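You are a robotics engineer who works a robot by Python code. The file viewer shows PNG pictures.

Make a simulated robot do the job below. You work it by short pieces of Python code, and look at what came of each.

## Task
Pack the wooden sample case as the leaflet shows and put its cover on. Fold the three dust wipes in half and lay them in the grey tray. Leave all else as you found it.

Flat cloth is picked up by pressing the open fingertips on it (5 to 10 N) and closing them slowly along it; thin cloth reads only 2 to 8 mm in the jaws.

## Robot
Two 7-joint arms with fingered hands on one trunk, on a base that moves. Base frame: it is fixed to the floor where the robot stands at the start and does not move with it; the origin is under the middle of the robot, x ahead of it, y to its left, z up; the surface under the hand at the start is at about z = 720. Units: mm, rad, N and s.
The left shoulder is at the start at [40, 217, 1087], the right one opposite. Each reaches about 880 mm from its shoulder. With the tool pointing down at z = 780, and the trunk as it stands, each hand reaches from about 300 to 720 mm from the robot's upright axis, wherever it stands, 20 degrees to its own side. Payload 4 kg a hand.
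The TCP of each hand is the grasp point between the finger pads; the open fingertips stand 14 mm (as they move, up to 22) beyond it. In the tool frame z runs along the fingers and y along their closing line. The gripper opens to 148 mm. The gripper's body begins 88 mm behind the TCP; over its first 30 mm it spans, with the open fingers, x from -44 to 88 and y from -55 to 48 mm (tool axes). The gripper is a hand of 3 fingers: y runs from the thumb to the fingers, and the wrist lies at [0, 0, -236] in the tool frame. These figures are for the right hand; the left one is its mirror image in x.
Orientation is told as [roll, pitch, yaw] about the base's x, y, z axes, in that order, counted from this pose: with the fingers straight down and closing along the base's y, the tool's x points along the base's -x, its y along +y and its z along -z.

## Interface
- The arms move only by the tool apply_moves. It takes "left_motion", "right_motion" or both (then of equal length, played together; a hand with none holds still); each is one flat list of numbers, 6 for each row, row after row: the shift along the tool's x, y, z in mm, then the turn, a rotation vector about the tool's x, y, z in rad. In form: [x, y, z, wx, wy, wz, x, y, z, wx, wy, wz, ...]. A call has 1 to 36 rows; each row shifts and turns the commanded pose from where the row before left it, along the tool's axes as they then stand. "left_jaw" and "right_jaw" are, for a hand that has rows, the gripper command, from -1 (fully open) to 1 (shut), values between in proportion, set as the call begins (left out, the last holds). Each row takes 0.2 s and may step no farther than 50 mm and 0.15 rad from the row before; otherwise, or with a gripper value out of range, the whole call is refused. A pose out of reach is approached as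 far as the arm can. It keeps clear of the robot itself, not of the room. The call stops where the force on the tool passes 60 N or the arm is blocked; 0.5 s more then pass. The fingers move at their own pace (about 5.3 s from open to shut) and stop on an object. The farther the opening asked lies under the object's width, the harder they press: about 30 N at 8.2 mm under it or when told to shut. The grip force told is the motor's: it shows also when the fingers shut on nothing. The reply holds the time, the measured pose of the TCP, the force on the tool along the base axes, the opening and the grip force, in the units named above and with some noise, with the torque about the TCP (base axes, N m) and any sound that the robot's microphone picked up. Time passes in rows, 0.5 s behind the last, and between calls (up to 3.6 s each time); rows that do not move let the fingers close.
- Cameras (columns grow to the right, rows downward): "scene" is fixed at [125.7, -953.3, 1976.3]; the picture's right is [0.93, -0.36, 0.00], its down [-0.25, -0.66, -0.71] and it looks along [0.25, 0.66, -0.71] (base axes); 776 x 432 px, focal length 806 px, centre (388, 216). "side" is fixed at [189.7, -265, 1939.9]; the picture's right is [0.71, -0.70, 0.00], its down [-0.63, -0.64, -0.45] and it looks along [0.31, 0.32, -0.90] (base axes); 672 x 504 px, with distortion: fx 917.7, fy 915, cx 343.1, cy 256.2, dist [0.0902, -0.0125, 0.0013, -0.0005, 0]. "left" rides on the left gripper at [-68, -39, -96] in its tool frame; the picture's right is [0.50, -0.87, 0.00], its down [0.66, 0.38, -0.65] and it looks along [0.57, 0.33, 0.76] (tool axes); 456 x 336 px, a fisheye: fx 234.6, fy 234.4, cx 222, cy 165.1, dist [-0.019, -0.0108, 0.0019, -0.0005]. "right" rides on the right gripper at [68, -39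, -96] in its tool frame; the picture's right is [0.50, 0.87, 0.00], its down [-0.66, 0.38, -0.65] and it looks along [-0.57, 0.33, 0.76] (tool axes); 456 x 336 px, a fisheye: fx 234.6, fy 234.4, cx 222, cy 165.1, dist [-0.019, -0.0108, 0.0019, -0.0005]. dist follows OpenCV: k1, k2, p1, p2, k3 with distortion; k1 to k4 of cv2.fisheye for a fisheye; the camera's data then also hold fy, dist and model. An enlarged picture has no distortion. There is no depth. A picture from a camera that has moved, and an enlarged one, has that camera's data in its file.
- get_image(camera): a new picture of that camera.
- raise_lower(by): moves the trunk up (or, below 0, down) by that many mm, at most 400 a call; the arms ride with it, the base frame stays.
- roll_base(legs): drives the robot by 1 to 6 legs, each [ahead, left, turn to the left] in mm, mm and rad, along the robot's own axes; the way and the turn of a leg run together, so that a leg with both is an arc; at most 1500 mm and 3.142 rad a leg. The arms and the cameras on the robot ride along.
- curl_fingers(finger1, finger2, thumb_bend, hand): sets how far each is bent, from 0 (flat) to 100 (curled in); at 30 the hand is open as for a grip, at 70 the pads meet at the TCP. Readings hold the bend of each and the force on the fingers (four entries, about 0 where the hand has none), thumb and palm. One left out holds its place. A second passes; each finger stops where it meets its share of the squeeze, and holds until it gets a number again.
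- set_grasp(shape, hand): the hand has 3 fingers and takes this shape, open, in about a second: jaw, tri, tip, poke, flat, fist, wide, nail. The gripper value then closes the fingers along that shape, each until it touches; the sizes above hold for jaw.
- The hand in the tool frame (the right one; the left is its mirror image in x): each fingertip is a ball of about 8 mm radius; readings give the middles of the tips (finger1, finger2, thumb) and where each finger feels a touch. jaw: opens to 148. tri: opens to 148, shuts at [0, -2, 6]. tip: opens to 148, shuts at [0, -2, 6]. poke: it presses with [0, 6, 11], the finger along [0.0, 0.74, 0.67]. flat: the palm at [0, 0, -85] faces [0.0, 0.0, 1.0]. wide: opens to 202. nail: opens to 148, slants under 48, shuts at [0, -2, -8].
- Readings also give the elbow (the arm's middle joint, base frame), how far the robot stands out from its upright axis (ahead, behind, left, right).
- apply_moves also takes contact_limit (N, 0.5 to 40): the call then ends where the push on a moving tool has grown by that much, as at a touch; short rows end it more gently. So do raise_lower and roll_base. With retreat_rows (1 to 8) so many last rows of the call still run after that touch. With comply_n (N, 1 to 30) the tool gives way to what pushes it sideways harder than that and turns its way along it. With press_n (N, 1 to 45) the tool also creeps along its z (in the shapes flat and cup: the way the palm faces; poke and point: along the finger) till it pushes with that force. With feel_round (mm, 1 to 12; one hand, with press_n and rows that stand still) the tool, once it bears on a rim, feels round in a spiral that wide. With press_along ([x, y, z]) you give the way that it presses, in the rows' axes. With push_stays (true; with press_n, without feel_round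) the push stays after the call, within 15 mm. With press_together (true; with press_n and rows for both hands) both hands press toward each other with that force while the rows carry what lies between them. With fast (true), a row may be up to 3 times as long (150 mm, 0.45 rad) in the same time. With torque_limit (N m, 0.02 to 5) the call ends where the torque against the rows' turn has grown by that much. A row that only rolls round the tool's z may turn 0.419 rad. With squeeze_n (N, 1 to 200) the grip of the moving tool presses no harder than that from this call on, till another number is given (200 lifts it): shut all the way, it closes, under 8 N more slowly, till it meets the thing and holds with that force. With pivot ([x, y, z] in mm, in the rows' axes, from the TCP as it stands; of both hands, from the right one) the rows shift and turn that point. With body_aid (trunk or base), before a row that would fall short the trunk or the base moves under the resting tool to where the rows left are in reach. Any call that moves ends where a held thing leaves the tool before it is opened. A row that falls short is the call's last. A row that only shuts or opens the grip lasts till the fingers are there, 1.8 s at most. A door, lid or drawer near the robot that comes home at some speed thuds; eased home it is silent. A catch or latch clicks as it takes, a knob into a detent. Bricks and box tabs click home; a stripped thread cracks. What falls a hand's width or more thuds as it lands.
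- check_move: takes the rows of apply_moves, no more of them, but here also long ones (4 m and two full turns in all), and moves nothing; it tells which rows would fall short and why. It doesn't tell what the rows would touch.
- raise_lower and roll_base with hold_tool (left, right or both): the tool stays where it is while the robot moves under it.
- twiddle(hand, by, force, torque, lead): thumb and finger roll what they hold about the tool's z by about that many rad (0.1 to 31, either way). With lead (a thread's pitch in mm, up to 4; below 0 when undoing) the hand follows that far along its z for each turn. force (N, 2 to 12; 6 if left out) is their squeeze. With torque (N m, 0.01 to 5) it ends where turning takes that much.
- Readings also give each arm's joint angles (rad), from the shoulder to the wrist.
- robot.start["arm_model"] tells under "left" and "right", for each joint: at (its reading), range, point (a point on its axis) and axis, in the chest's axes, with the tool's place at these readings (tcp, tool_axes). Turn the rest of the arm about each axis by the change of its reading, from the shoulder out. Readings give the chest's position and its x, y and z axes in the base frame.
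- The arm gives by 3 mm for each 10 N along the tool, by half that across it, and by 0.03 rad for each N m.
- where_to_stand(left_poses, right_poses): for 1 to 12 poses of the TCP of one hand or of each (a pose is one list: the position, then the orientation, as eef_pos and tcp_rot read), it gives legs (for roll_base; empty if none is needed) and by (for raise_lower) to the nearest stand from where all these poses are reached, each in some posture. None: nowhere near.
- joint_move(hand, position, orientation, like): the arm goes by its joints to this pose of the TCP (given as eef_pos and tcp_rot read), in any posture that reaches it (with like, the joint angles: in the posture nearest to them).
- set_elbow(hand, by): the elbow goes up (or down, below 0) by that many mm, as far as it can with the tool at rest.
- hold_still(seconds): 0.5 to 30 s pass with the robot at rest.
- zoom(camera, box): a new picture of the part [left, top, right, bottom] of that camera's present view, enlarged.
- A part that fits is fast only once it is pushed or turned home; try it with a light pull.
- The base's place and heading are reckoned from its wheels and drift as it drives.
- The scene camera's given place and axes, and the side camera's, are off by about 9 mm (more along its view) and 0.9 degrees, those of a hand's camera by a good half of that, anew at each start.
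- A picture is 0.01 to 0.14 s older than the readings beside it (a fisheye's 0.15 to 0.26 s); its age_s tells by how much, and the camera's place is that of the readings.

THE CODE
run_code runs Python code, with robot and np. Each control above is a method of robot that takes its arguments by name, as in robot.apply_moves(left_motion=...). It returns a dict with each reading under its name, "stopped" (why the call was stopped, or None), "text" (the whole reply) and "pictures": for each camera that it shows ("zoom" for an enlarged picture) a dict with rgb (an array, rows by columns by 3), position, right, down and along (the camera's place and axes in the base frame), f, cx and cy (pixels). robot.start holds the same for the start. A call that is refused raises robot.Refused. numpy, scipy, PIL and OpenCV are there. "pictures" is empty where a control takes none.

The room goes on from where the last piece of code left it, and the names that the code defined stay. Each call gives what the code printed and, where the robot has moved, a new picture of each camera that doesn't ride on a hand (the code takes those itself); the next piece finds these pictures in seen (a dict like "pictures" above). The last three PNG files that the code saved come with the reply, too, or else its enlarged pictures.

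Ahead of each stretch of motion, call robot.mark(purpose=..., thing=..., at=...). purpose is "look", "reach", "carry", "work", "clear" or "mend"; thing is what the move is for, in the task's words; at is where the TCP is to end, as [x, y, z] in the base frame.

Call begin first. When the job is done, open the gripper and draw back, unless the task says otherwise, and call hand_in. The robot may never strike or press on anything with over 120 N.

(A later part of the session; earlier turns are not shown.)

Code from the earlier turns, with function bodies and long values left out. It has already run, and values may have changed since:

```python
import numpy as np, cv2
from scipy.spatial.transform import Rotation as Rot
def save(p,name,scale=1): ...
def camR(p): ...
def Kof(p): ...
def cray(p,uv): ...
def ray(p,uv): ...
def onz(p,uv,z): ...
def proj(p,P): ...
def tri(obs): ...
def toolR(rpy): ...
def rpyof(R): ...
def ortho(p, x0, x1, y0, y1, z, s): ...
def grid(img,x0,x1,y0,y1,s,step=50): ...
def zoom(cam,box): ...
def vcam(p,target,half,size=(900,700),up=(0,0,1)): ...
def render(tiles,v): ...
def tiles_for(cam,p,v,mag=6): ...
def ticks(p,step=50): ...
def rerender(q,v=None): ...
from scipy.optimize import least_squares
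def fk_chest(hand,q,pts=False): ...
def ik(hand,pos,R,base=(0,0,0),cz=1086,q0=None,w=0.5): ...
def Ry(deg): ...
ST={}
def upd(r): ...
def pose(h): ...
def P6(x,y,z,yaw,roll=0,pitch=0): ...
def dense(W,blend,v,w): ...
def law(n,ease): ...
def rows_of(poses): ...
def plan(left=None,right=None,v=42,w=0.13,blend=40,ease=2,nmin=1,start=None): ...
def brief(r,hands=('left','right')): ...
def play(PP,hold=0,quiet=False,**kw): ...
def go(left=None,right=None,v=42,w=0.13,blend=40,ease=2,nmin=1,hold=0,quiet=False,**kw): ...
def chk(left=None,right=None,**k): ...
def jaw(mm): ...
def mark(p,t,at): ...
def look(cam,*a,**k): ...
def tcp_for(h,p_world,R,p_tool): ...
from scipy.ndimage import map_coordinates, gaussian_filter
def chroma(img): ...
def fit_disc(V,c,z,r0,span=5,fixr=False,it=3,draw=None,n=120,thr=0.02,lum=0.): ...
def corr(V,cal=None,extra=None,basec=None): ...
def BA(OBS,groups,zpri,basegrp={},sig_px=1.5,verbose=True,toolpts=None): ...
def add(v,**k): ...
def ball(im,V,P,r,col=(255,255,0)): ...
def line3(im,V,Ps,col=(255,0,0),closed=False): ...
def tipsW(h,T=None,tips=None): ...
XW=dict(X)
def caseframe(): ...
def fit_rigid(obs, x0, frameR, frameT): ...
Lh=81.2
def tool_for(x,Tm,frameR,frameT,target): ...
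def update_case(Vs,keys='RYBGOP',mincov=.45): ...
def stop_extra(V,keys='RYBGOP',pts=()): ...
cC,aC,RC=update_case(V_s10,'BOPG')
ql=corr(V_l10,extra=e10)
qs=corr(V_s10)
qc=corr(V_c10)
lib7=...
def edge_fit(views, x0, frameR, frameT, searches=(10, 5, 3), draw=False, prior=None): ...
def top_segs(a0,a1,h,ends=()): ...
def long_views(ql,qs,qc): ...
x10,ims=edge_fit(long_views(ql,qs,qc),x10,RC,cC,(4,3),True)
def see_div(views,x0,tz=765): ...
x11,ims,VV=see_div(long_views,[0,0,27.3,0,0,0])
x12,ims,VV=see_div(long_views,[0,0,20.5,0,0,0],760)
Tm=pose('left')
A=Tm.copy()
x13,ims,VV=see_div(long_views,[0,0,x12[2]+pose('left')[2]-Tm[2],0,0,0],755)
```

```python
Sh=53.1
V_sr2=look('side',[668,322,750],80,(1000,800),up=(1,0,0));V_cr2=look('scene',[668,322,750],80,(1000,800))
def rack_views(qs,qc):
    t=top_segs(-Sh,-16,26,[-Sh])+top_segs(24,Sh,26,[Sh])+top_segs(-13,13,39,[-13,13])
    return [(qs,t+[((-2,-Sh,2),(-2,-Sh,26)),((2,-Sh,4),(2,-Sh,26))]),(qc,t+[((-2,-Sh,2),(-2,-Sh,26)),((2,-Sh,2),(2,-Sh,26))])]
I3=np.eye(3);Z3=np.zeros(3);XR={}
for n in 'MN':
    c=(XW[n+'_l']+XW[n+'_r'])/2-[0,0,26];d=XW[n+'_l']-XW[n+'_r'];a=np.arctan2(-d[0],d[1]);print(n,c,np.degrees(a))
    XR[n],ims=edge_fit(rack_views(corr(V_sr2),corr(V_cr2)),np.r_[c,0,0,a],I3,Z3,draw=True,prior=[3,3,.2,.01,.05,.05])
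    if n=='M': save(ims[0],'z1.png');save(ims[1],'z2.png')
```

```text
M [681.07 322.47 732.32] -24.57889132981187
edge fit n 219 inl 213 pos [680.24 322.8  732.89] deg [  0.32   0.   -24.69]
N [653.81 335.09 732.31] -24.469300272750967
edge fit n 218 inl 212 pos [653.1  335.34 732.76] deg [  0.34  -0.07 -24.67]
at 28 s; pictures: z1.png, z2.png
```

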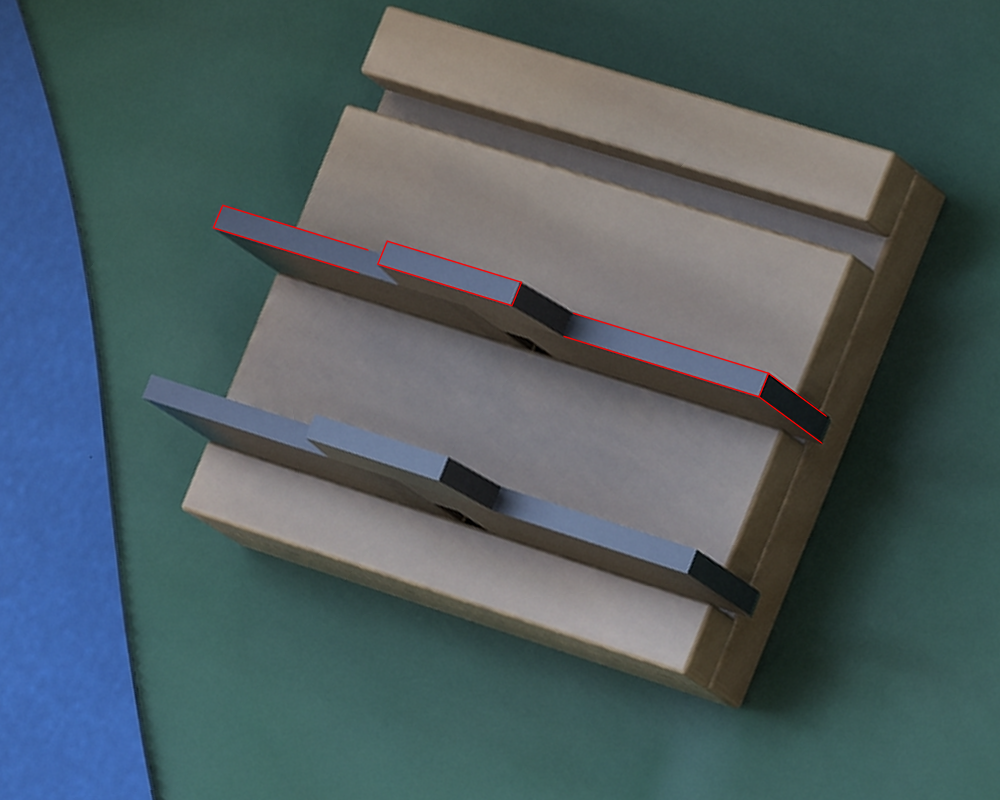

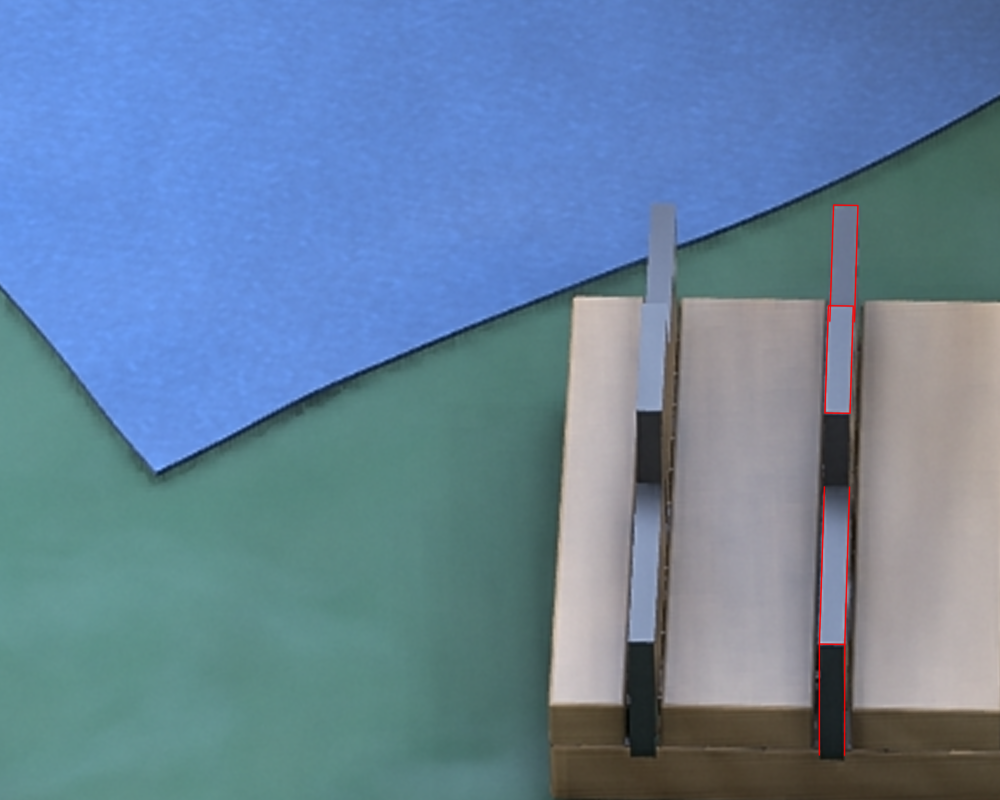

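```python
p=pose('left')
mark('clear','long divider',[p[0],p[1],815])
r=upd(robot.apply_moves(left_motion=[0.]*6,left_jaw=jaw(26))); brief(r,('left',))
def grasp_short(n):
    x=XR[n];yaw=90+np.degrees(x[5]);g=tcp_for('left',[x[0],x[1],771.7],Ry(yaw),[0,-3.0,0]);return g,yaw
g,yaw=grasp_short('M');p=pose('left');print(g,yaw)
Lw=[np.r_[p[:2],815,p[3:]],P6(g[0],g[1],815,yaw),P6(g[0],g[1],792,yaw)]
chk(left=Lw,v=36,blend=[25,20])
mark('reach','short divider',g)
r=go(left=Lw,v=36,blend=[25,20],ease=3)
r=go(left=[P6(*g,yaw)],v=8,ease=1,hold=1)
V=look('scene',[g[0],g[1],765],60,(1000,800));save(V,'z1.png')
V2=look('left',[g[0],g[1],765],55,(1000,800));save(V2,'z2.png')
```

```text
left t=29.9 [455.4 244.8 767.3] [ -0.17  -4.81 103.59] F [-0.3  0.   0.2] M [ 0.   -0.04  0.01] open 27.7 grip 0.0 q [ 1.09  0.96 -1.24  2.16 -2.61  2.16  0.63]
[677.51 324.05 771.7 ] 65.31150928362369
11 rows every row is in reach
left fingertips at the last pose, as now bent (base frame): [[675.0, 346.0, 786.0], [659.0, 311.0, 786.0], [696.0, 315.0, 786.0]]
left t=32.9 [678.  324.3 791.9] [-0.17  0.   65.37] F [-0.2 -0.2  0.2] M [ 0.03 -0.03  0.03] open 27.2 grip 0.1 q [ 1.4   0.69 -1.4   1.05 -2.32  1.88 -0.68]
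left t=34.1 [677.9 323.4 771.6] [-0.4   0.11 65.37] F [ 0.  -0.1  0.4] M [ 0.01 -0.04  0.03] open 27.2 grip 0.0 q [ 1.35  0.68 -1.39  1.03 -2.32  1.83 -0.67]
at 34 s; pictures: scene, side, z1.png, z2.png
```

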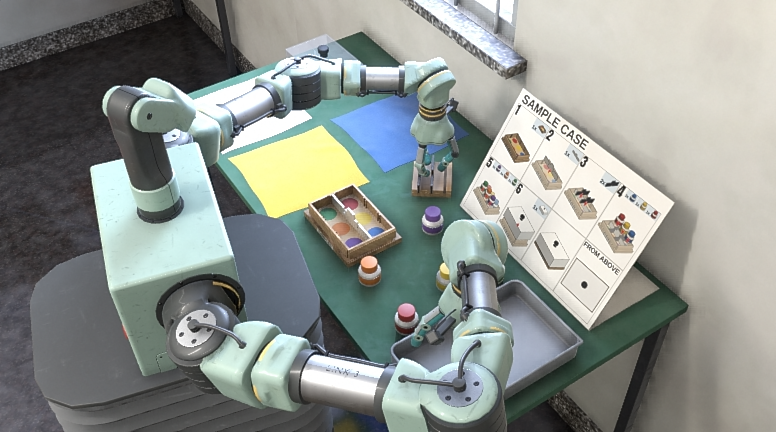

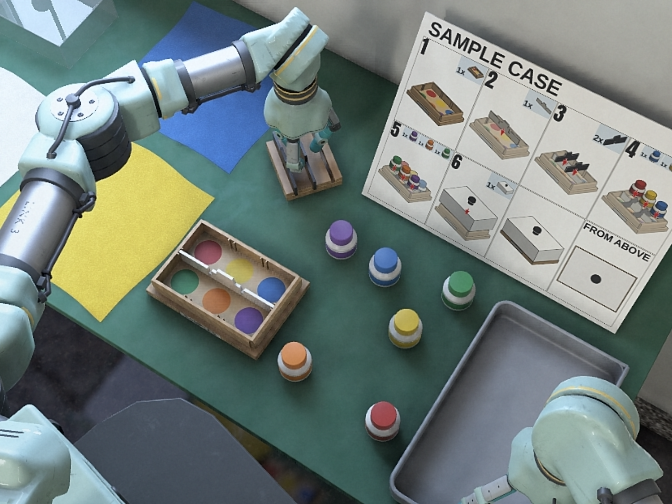

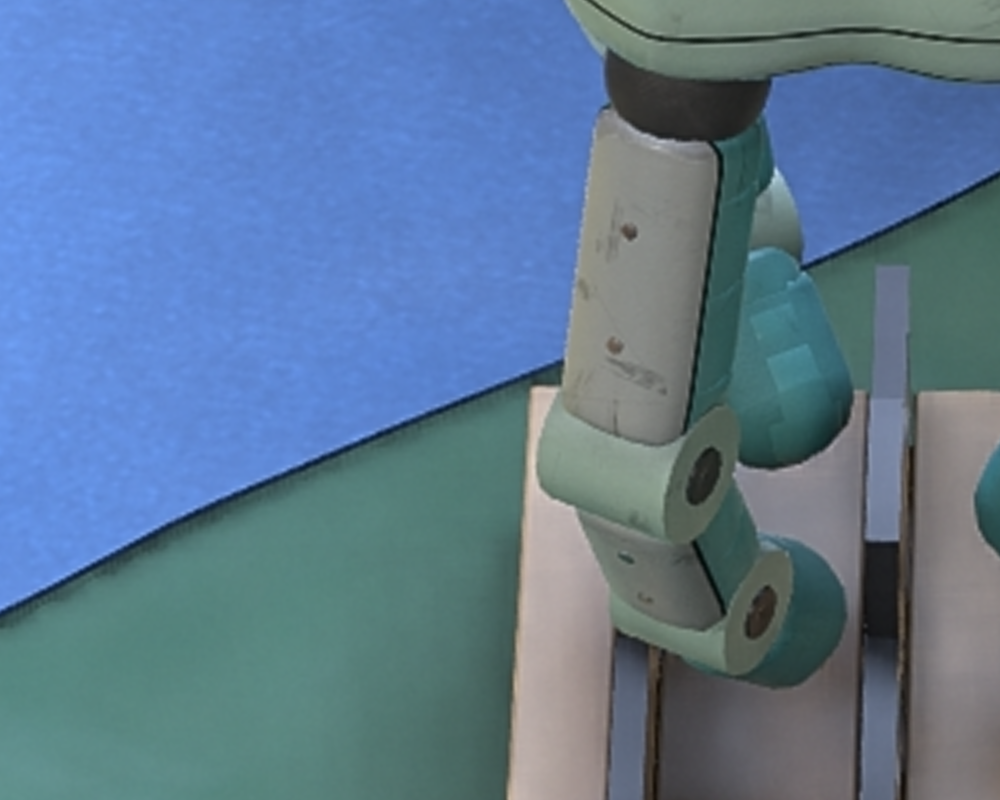

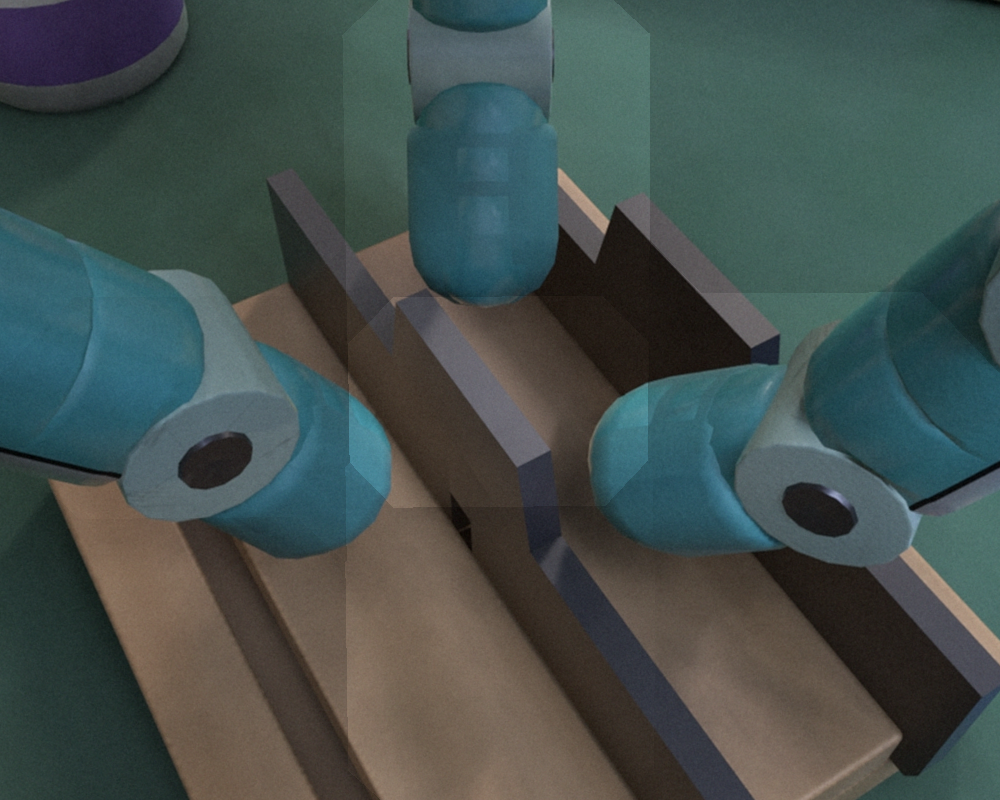

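```python
Vs=look('side',[cC[0],cC[1],750],110,(1100,800),up=(1,0,0));cC,aC,RC=update_case(Vs)
r=upd(robot.apply_moves(left_motion=[0.]*6,left_jaw=1,squeeze_n=28)); brief(r,('left',)); print(ST['left_fingertips'],ST.get('left_touch'))
V2=look('left',[g[0],g[1],765],55,(1000,800));save(V2,'z1.png')
```

```text
case 6 [457.75 245.73 736.91] 12.888671337134877
left t=35.9 [677.8 323.6 771.4] [-0.4   0.11 65.37] F [0.2 0.  0.1] M [0.   0.   0.03] open 5.6 grip 28.1 q [ 1.35  0.68 -1.39  1.03 -2.32  1.83 -0.67]
[[-5.3, 5.1, 4.2], [4.8, 5.9, 3.0], [-0.9, -8.9, 5.0]] [None, None, [0.7, -3.9, 5.0]]
at 36 s; pictures: scene, side, z1.png
```

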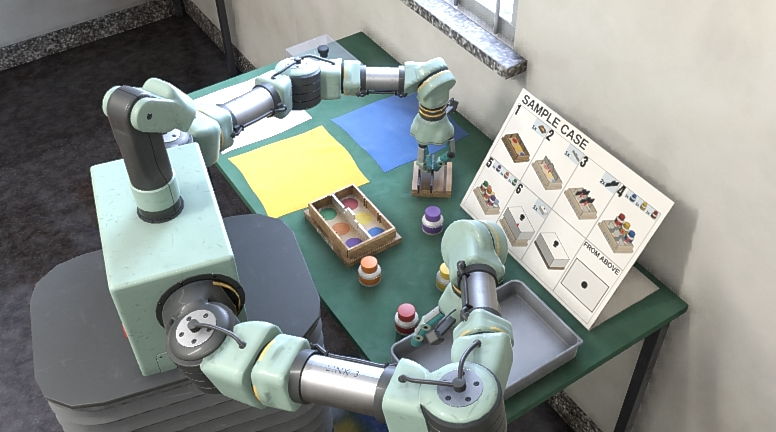

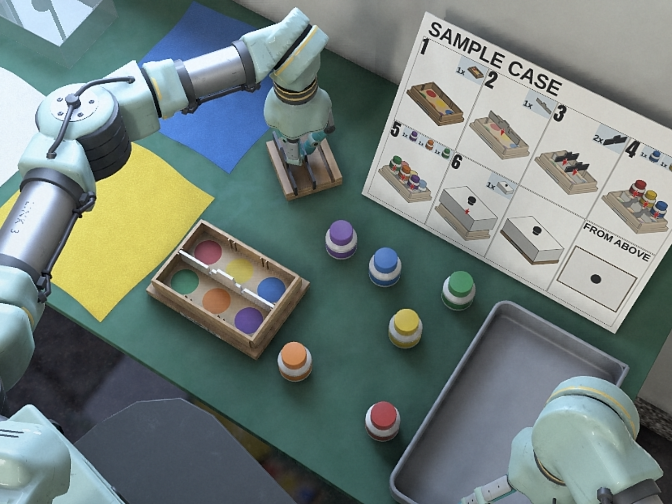

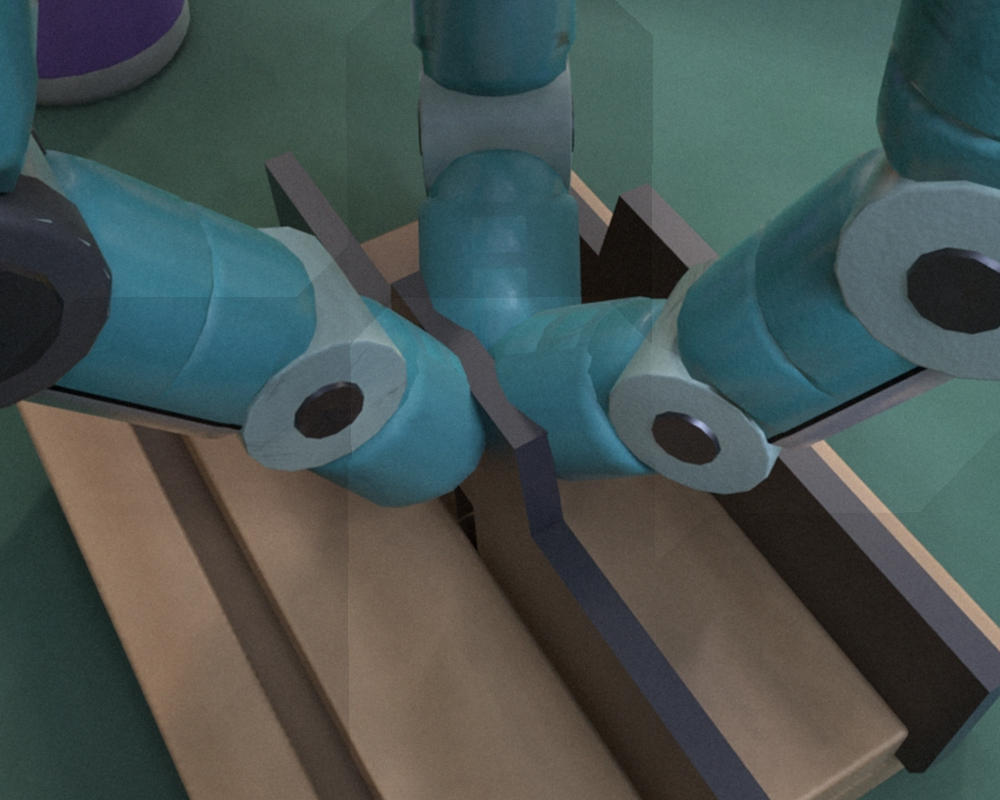

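```python
def short_views(ql,qs,qc):
    # local +y end = near end of the case, local -y end = far end; local +x face = thumb side (right)
    return [(ql,top_segs(-Sh,-20,26,[-Sh])+top_segs(17,Sh,26,[Sh])),(qs,top_segs(-Sh,-20,26,[-Sh])+top_segs(20,Sh,26,[Sh])),(qc,top_segs(-Sh,-20,26,[-Sh])+top_segs(20,Sh,26,[Sh]))]
def carry_short(side,hb=31):
    p=pose('left');c=cC+RC@[0,28*side,0];h=tcp_for('left',[c[0],c[1],cC[2]+38+hb],Ry(aC),[0,-2.0,0])
    Lw=[np.r_[p[:2],830,p[3:]],P6(h[0],h[1],830,aC),P6(*h,aC)]
    mark('carry','short divider',h-[0,0,20])
    return go(left=Lw,v=32,blend=[28,18],ease=3,hold=3),c
r,c=carry_short(1)
Vl=look('left',[c[0],c[1],770],80,(1100,900));Vs=look('side',[c[0],c[1]-10,765],100,(1100,800),up=(1,0,0));Vc=look('scene',[c[0],c[1],770],85,(1100,800))
save(Vl,'z1.png');save(Vs,'z2.png');save(Vc,'z3.png')
```

```text
left t=39.2 [450.1 275.8 806.5] [ 0.4   0.11 12.72] F [-0.1  0.1  0.2] M [-0.03 -0.03  0.01] open 5.6 grip 28.0 q [ 1.36  1.13 -1.46  2.19 -2.31  1.9  -0.91]
at 39 s; pictures: scene, side, z1.png, z2.png, z3.png
```

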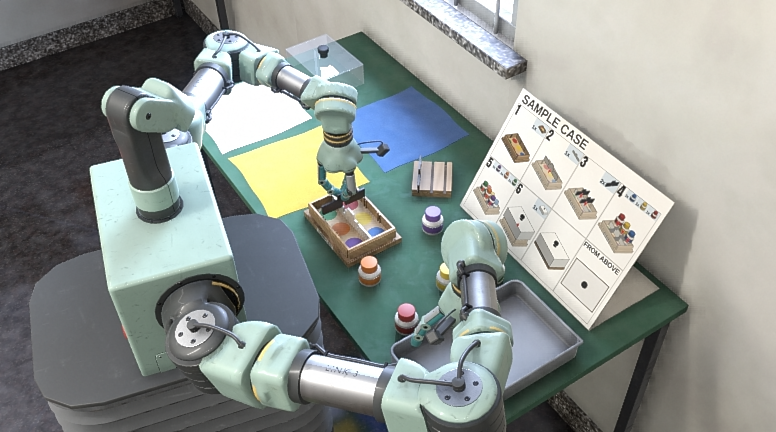

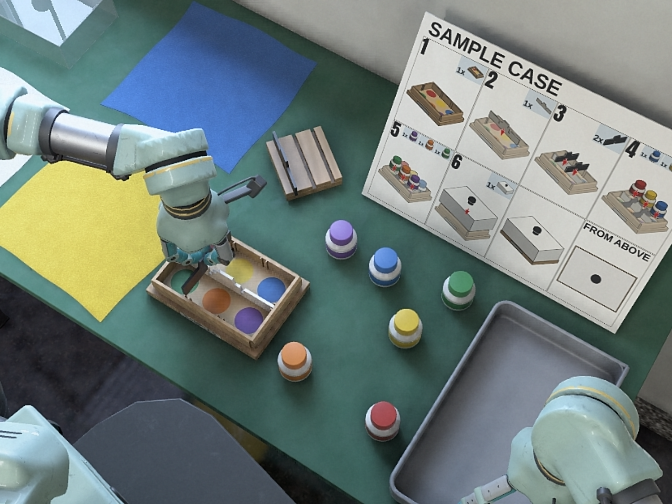

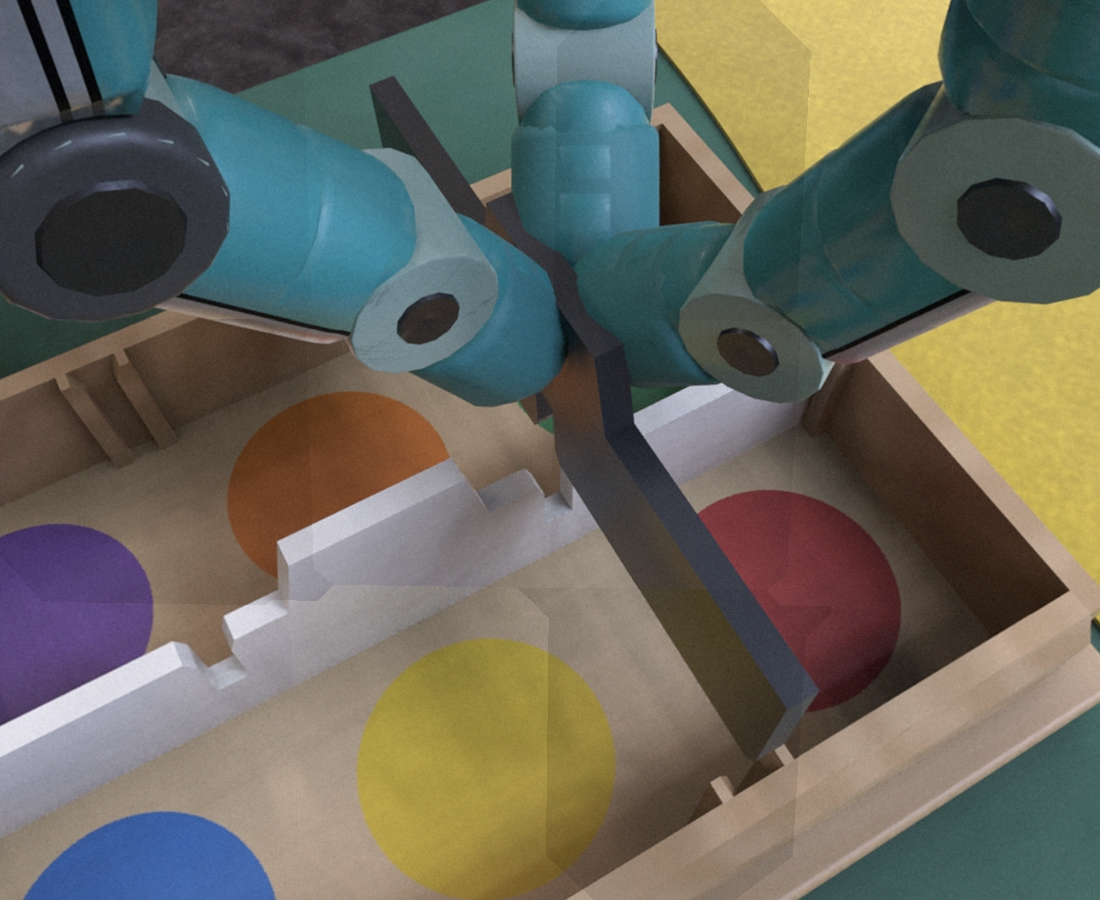

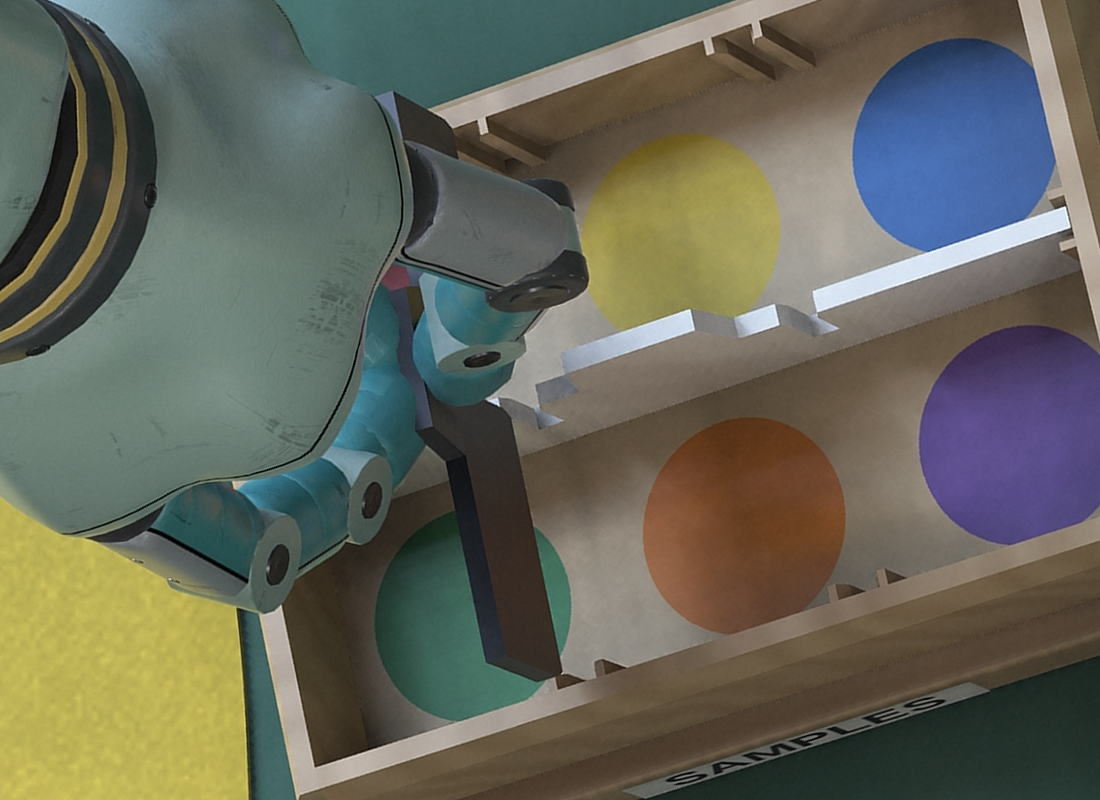

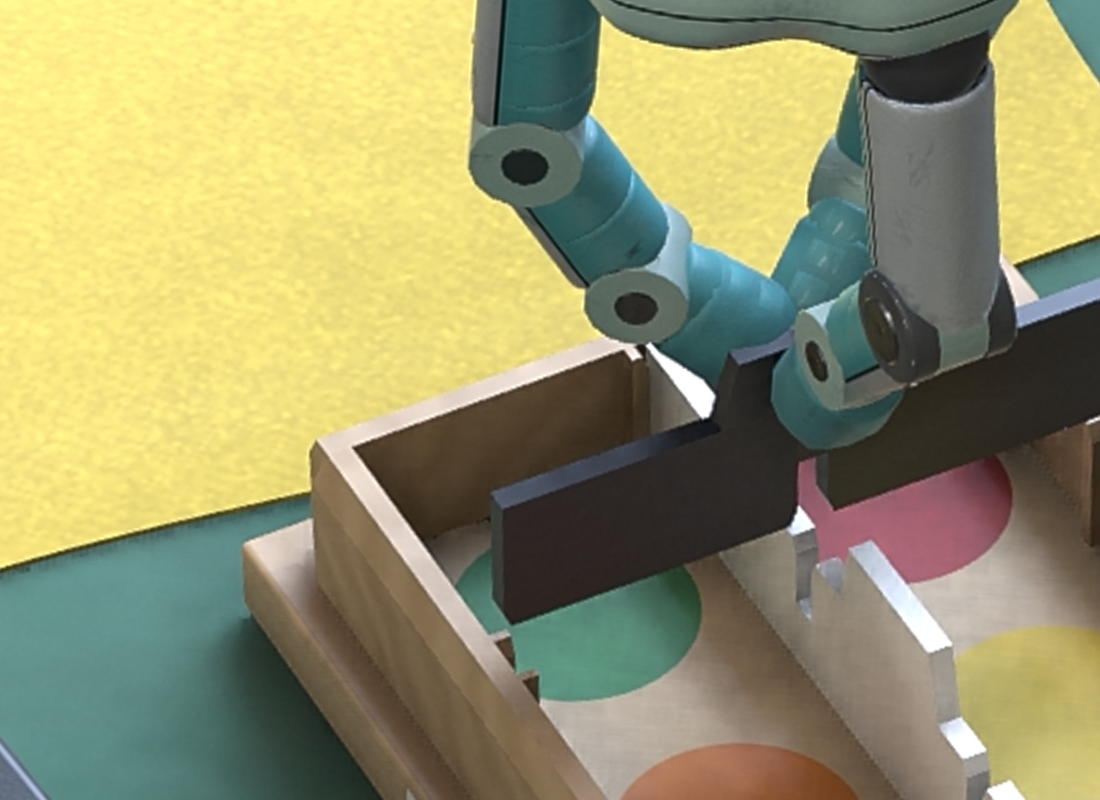

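```python
RS=RC@Rot.from_euler('z',-np.pi/2).as_matrix()
e=stop_extra(Vl);ql=corr(Vl,extra=e);qs=corr(Vs);qc=corr(Vc)
obs=[(ql,(2,-Sh,26),(370,85)),(ql,(-2,-Sh,26),(393,76)),(ql,(2,Sh,26),(796,708)),(ql,(-2,Sh,26),(819,692)),(ql,(2,Sh,1.5),(758,758)),
(qs,(-2,-Sh,26),(487,661)),(qs,(2,Sh,26),(393,92)),(qs,(2,-Sh,1.5),(561,675)),(qc,(2,-Sh,26),(505,508)),(qc,(-2,-Sh,26),(492,492))]
x=fit_rigid(obs,np.array([0,0,31,0,0,0.]),RS,c)
def short_views(ql,qs,qc):
    return [(ql,top_segs(-Sh,-30,26,[-Sh])+top_segs(17,Sh,26,[Sh])+[((2,8,0),(2,Sh-2,0)),((2,Sh,2),(2,Sh,26)),((-2,Sh,4),(-2,Sh,26))]),
      (qs,[((-2,-Sh,26),(-2,-17,26)),((2,-Sh+2,0),(2,-6,0)),((-2,-Sh,2),(-2,-Sh,26)),((2,Sh,3),(2,Sh,26))]),
      (qc,top_segs(-Sh,-17,26,[-Sh])+[((2,-Sh+2,0),(2,-6,0)),((-2,-Sh,2),(-2,-Sh,26)),((2,6,0),(2,40,0)),((-2,34,26),(-2,45,26))])]
x,ims=edge_fit(short_views(ql,qs,qc),x,RS,c,(5,3),True)
save(ims[0],'z1.png');save(ims[1],'z2.png');save(ims[2],'z3.png')
Tm=pose('left');Rd=RS@Rot.from_euler('xyz',x[3:]).as_matrix();print('tcp in div',Rd.T@(Tm[:3]-c-RS@x[:3]))
A=tool_for(x,Tm,RS,c,[0,0,27.5,0,0,0]);print(A,np.degrees(A[3:]))
```

```text
extra 3 [-1.05 -0.4   0.24] [-0.01  0.01 -0.01]
pos [-1.96 -0.87 31.48] deg [-0.89  1.88 -0.16] sd [0.25 0.2  0.38] [0.4  0.64 0.19]
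res [[-1.2, 2.6], [0.2, 1.6], [-6.1, -0.2], [1.9, -2.8], [-1.6, 0.3], [-1.6, -2.6], [-0.8, 1.9], [-1.6, 1.3], [0.5, -0.4], [1.7, -1.0]]
edge fit n 186 inl 181 pos [-1.36 -0.3  32.18] deg [-0.    1.24 -0.72]
tcp in div [-2.46 -0.47 37.37]
[450.49 275.31 801.77  -0.01   0.     0.23] [-0.83  0.12 13.43]
at 39 s; pictures: z1.png, z2.png, z3.png
```

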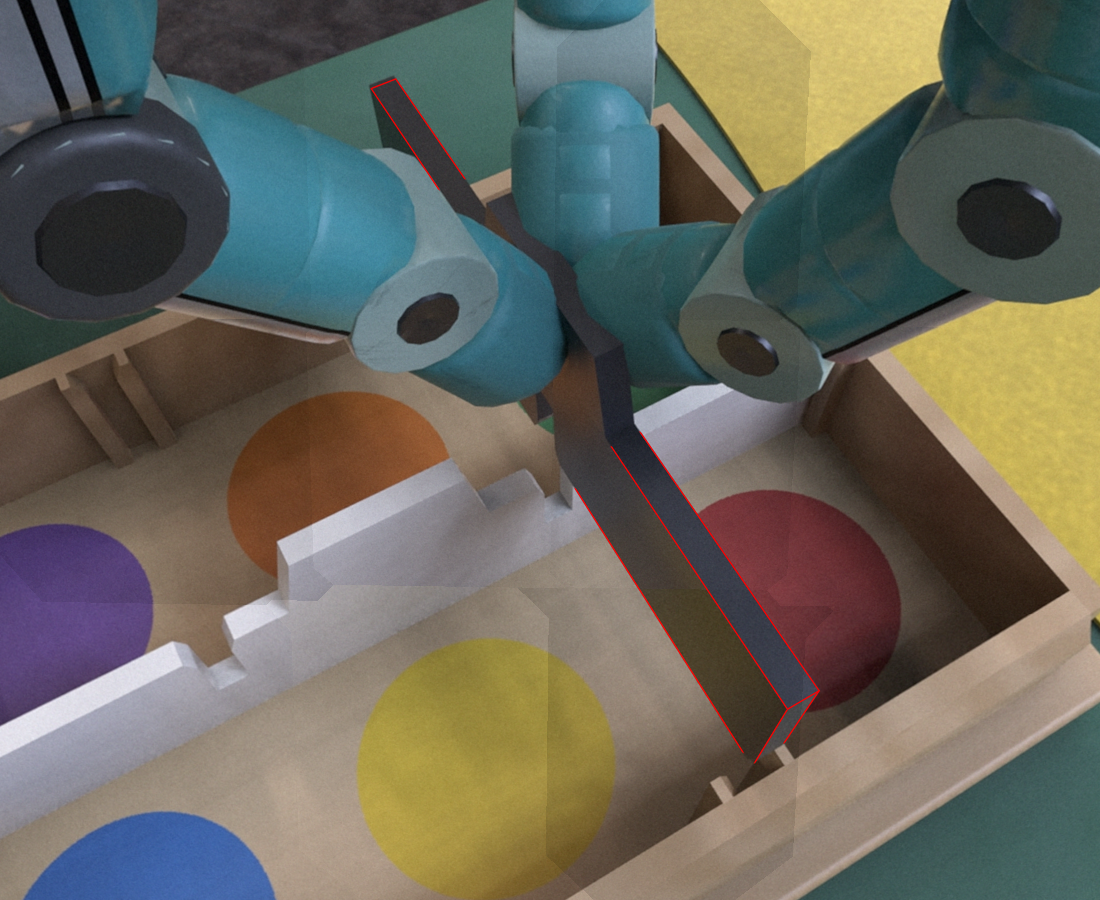

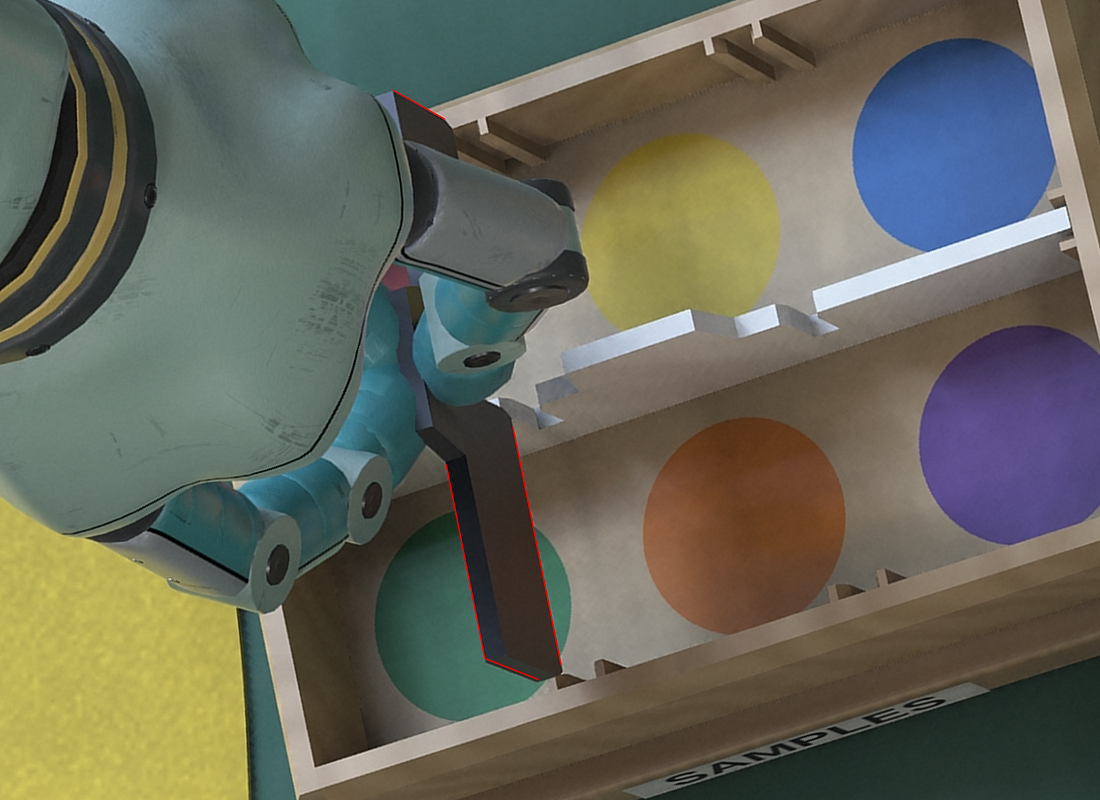

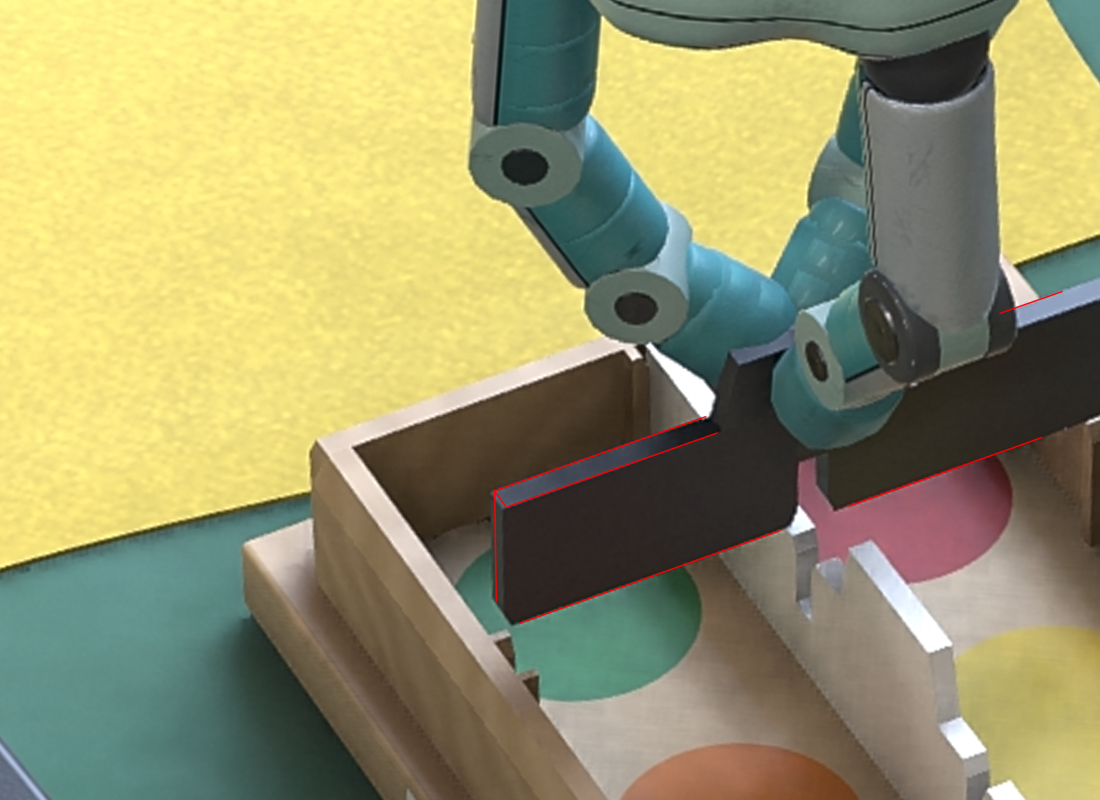

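```python
Sh=53.25
x,ims=edge_fit(short_views(ql,qs,qc),x,RS,c,(4,3))
A=tool_for(x,Tm,RS,c,[0,0,27.5,0,0,0])
r=go(left=[A],v=2.5,w=0.015,ease=1,hold=3)
def see_short(c,x0,tz=768,views=None):
    Vl=look('left',[c[0],c[1],tz],80,(1100,900));Vs=look('side',[c[0],c[1]-10,tz],100,(1100,800),up=(1,0,0));Vc=look('scene',[c[0],c[1],tz],85,(1100,800))
    e=stop_extra(Vl);x,ims=edge_fit((views or short_views)(corr(Vl,extra=e),corr(Vs),corr(Vc)),x0,RS,c,(16,8,4,3),draw=True)
    return x,ims
x,ims=see_short(c,[0,0,27.5,0,0,0])
save(ims[0],'z1.png');save(ims[2],'z2.png')
```

```text
edge fit n 207 inl 191 pos [-1.41 -0.54 32.13] deg [-0.04  1.26 -0.71]
left t=40.3 [450.7 274.9 802.6] [-0.69  0.23 13.29] F [-0.3  0.   0.1] M [ 0.   -0.06  0.01] open 5.6 grip 28.3 q [ 1.34  1.14 -1.45  2.18 -2.29  1.87 -0.9 ]
extra 3 [-1.   -0.39  0.14] [-0.01  0.02 -0.01]
edge fit n 205 inl 193 pos [ 0.33 -0.16 28.23] deg [-0.    0.14 -0.1 ]
at 40 s; pictures: scene, side, z1.png, z2.png
```

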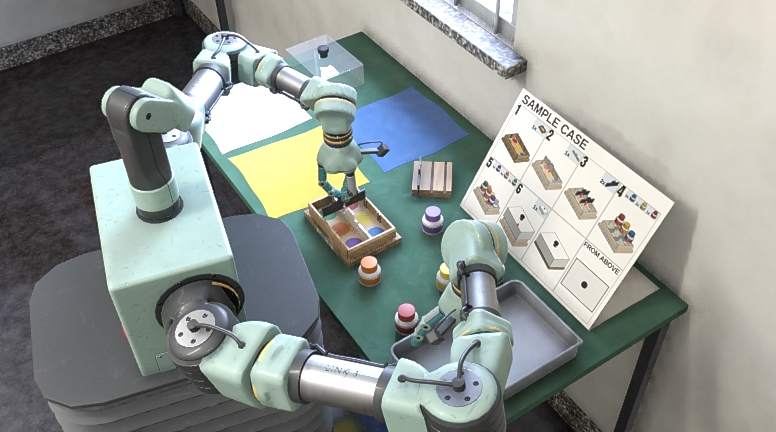

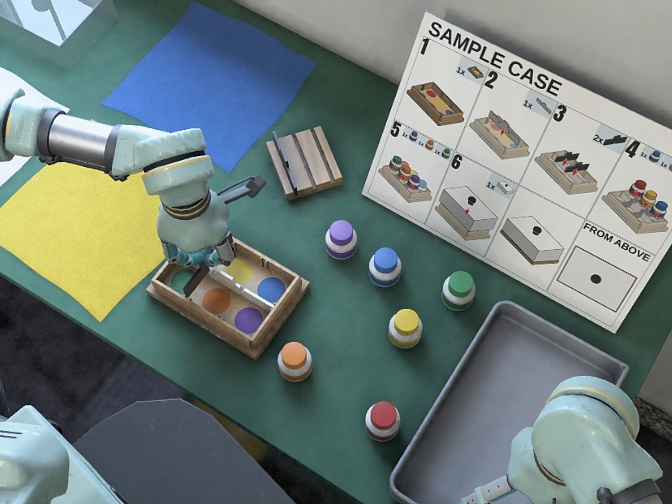

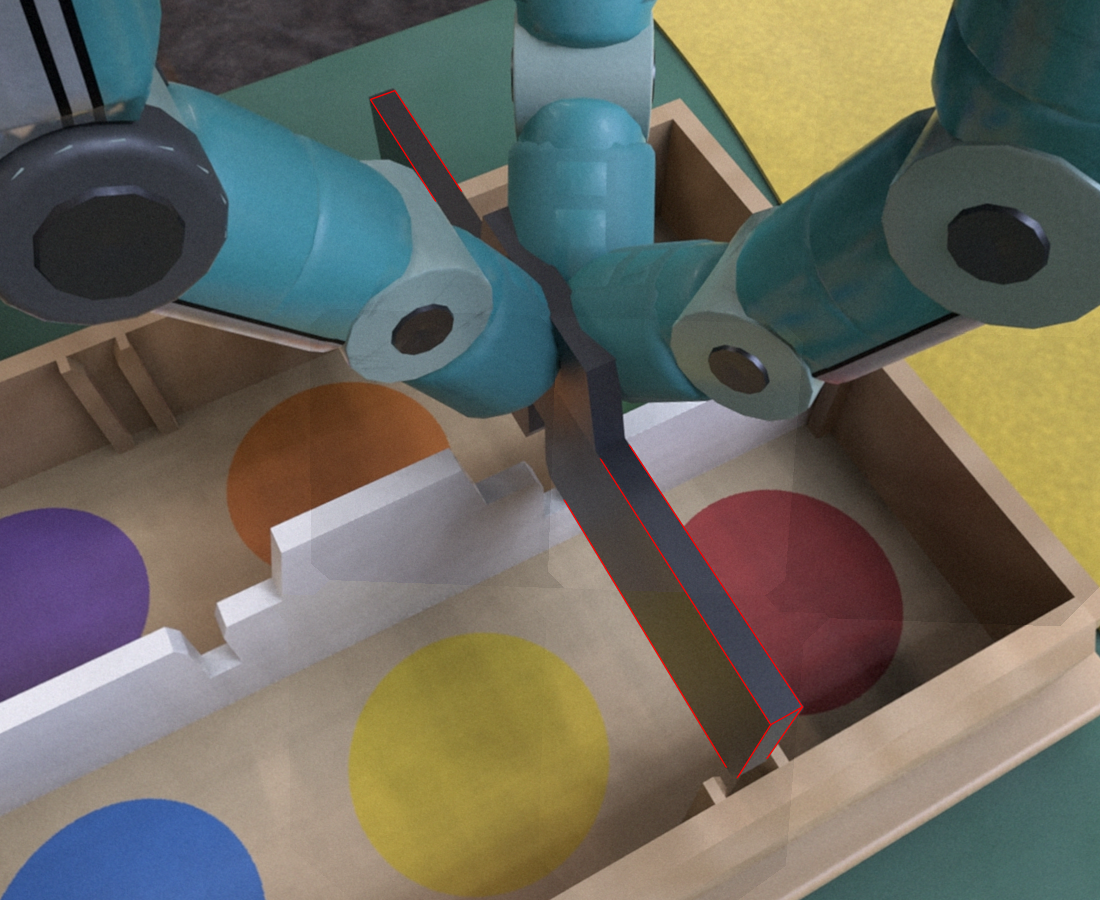

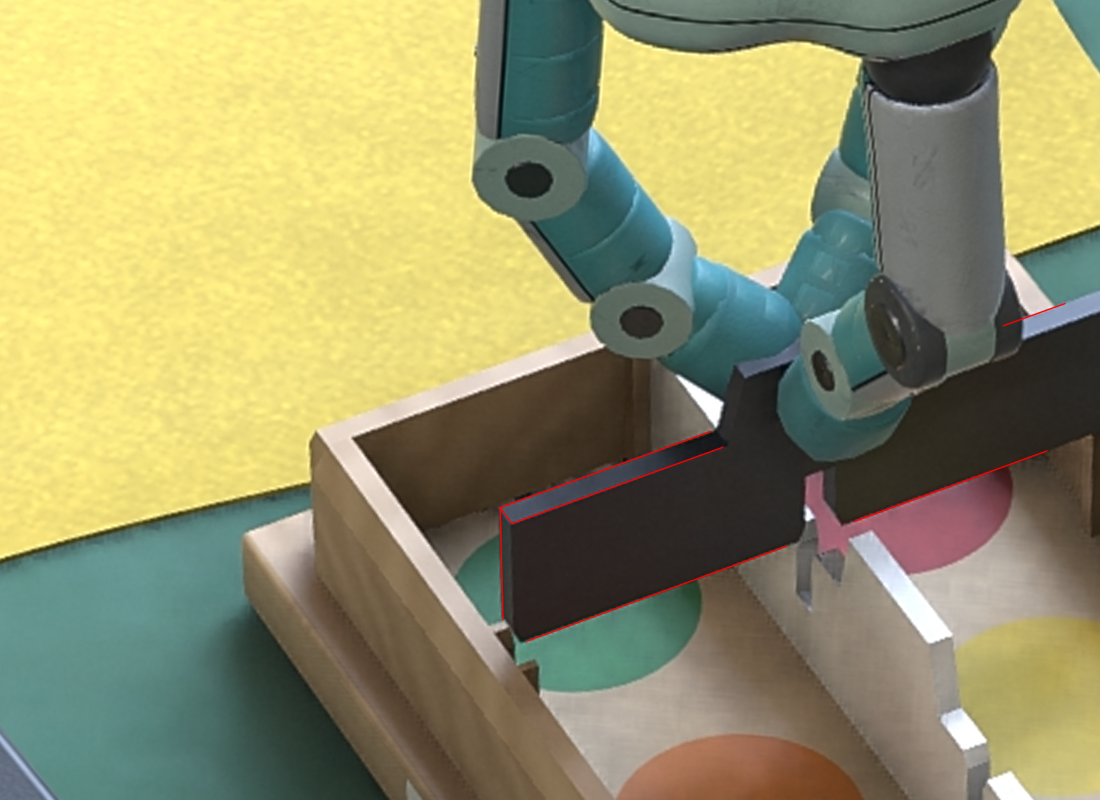

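```python
Tm=pose('left');A=Tm.copy();A[:3]+=RS@[-0.1,0.1,15-x[2]]
r=go(left=[A],v=3.5,ease=1,hold=3,contact_limit=4)
x,ims=see_short(c,[0,0,x[2]+pose('left')[2]-Tm[2],0,0,0],760)
save(ims[0],'z1.png');save(ims[2],'z2.png')
```

```text
left t=42.1 [451.  275.3 788.6] [-0.69  0.23 13.29] F [-0.4  0.   0.4] M [ 0.   -0.07  0.03] open 5.6 grip 28.0 q [ 1.3   1.14 -1.46  2.17 -2.31  1.83 -0.88]
extra 2 [-0.95 -0.29  0.22] [-0.01  0.01 -0.02]
edge fit n 187 inl 180 pos [ 0.19 -0.1  14.55] deg [ 0.12  0.15 -0.12]
at 42 s; pictures: scene, side, z1.png, z2.png
```

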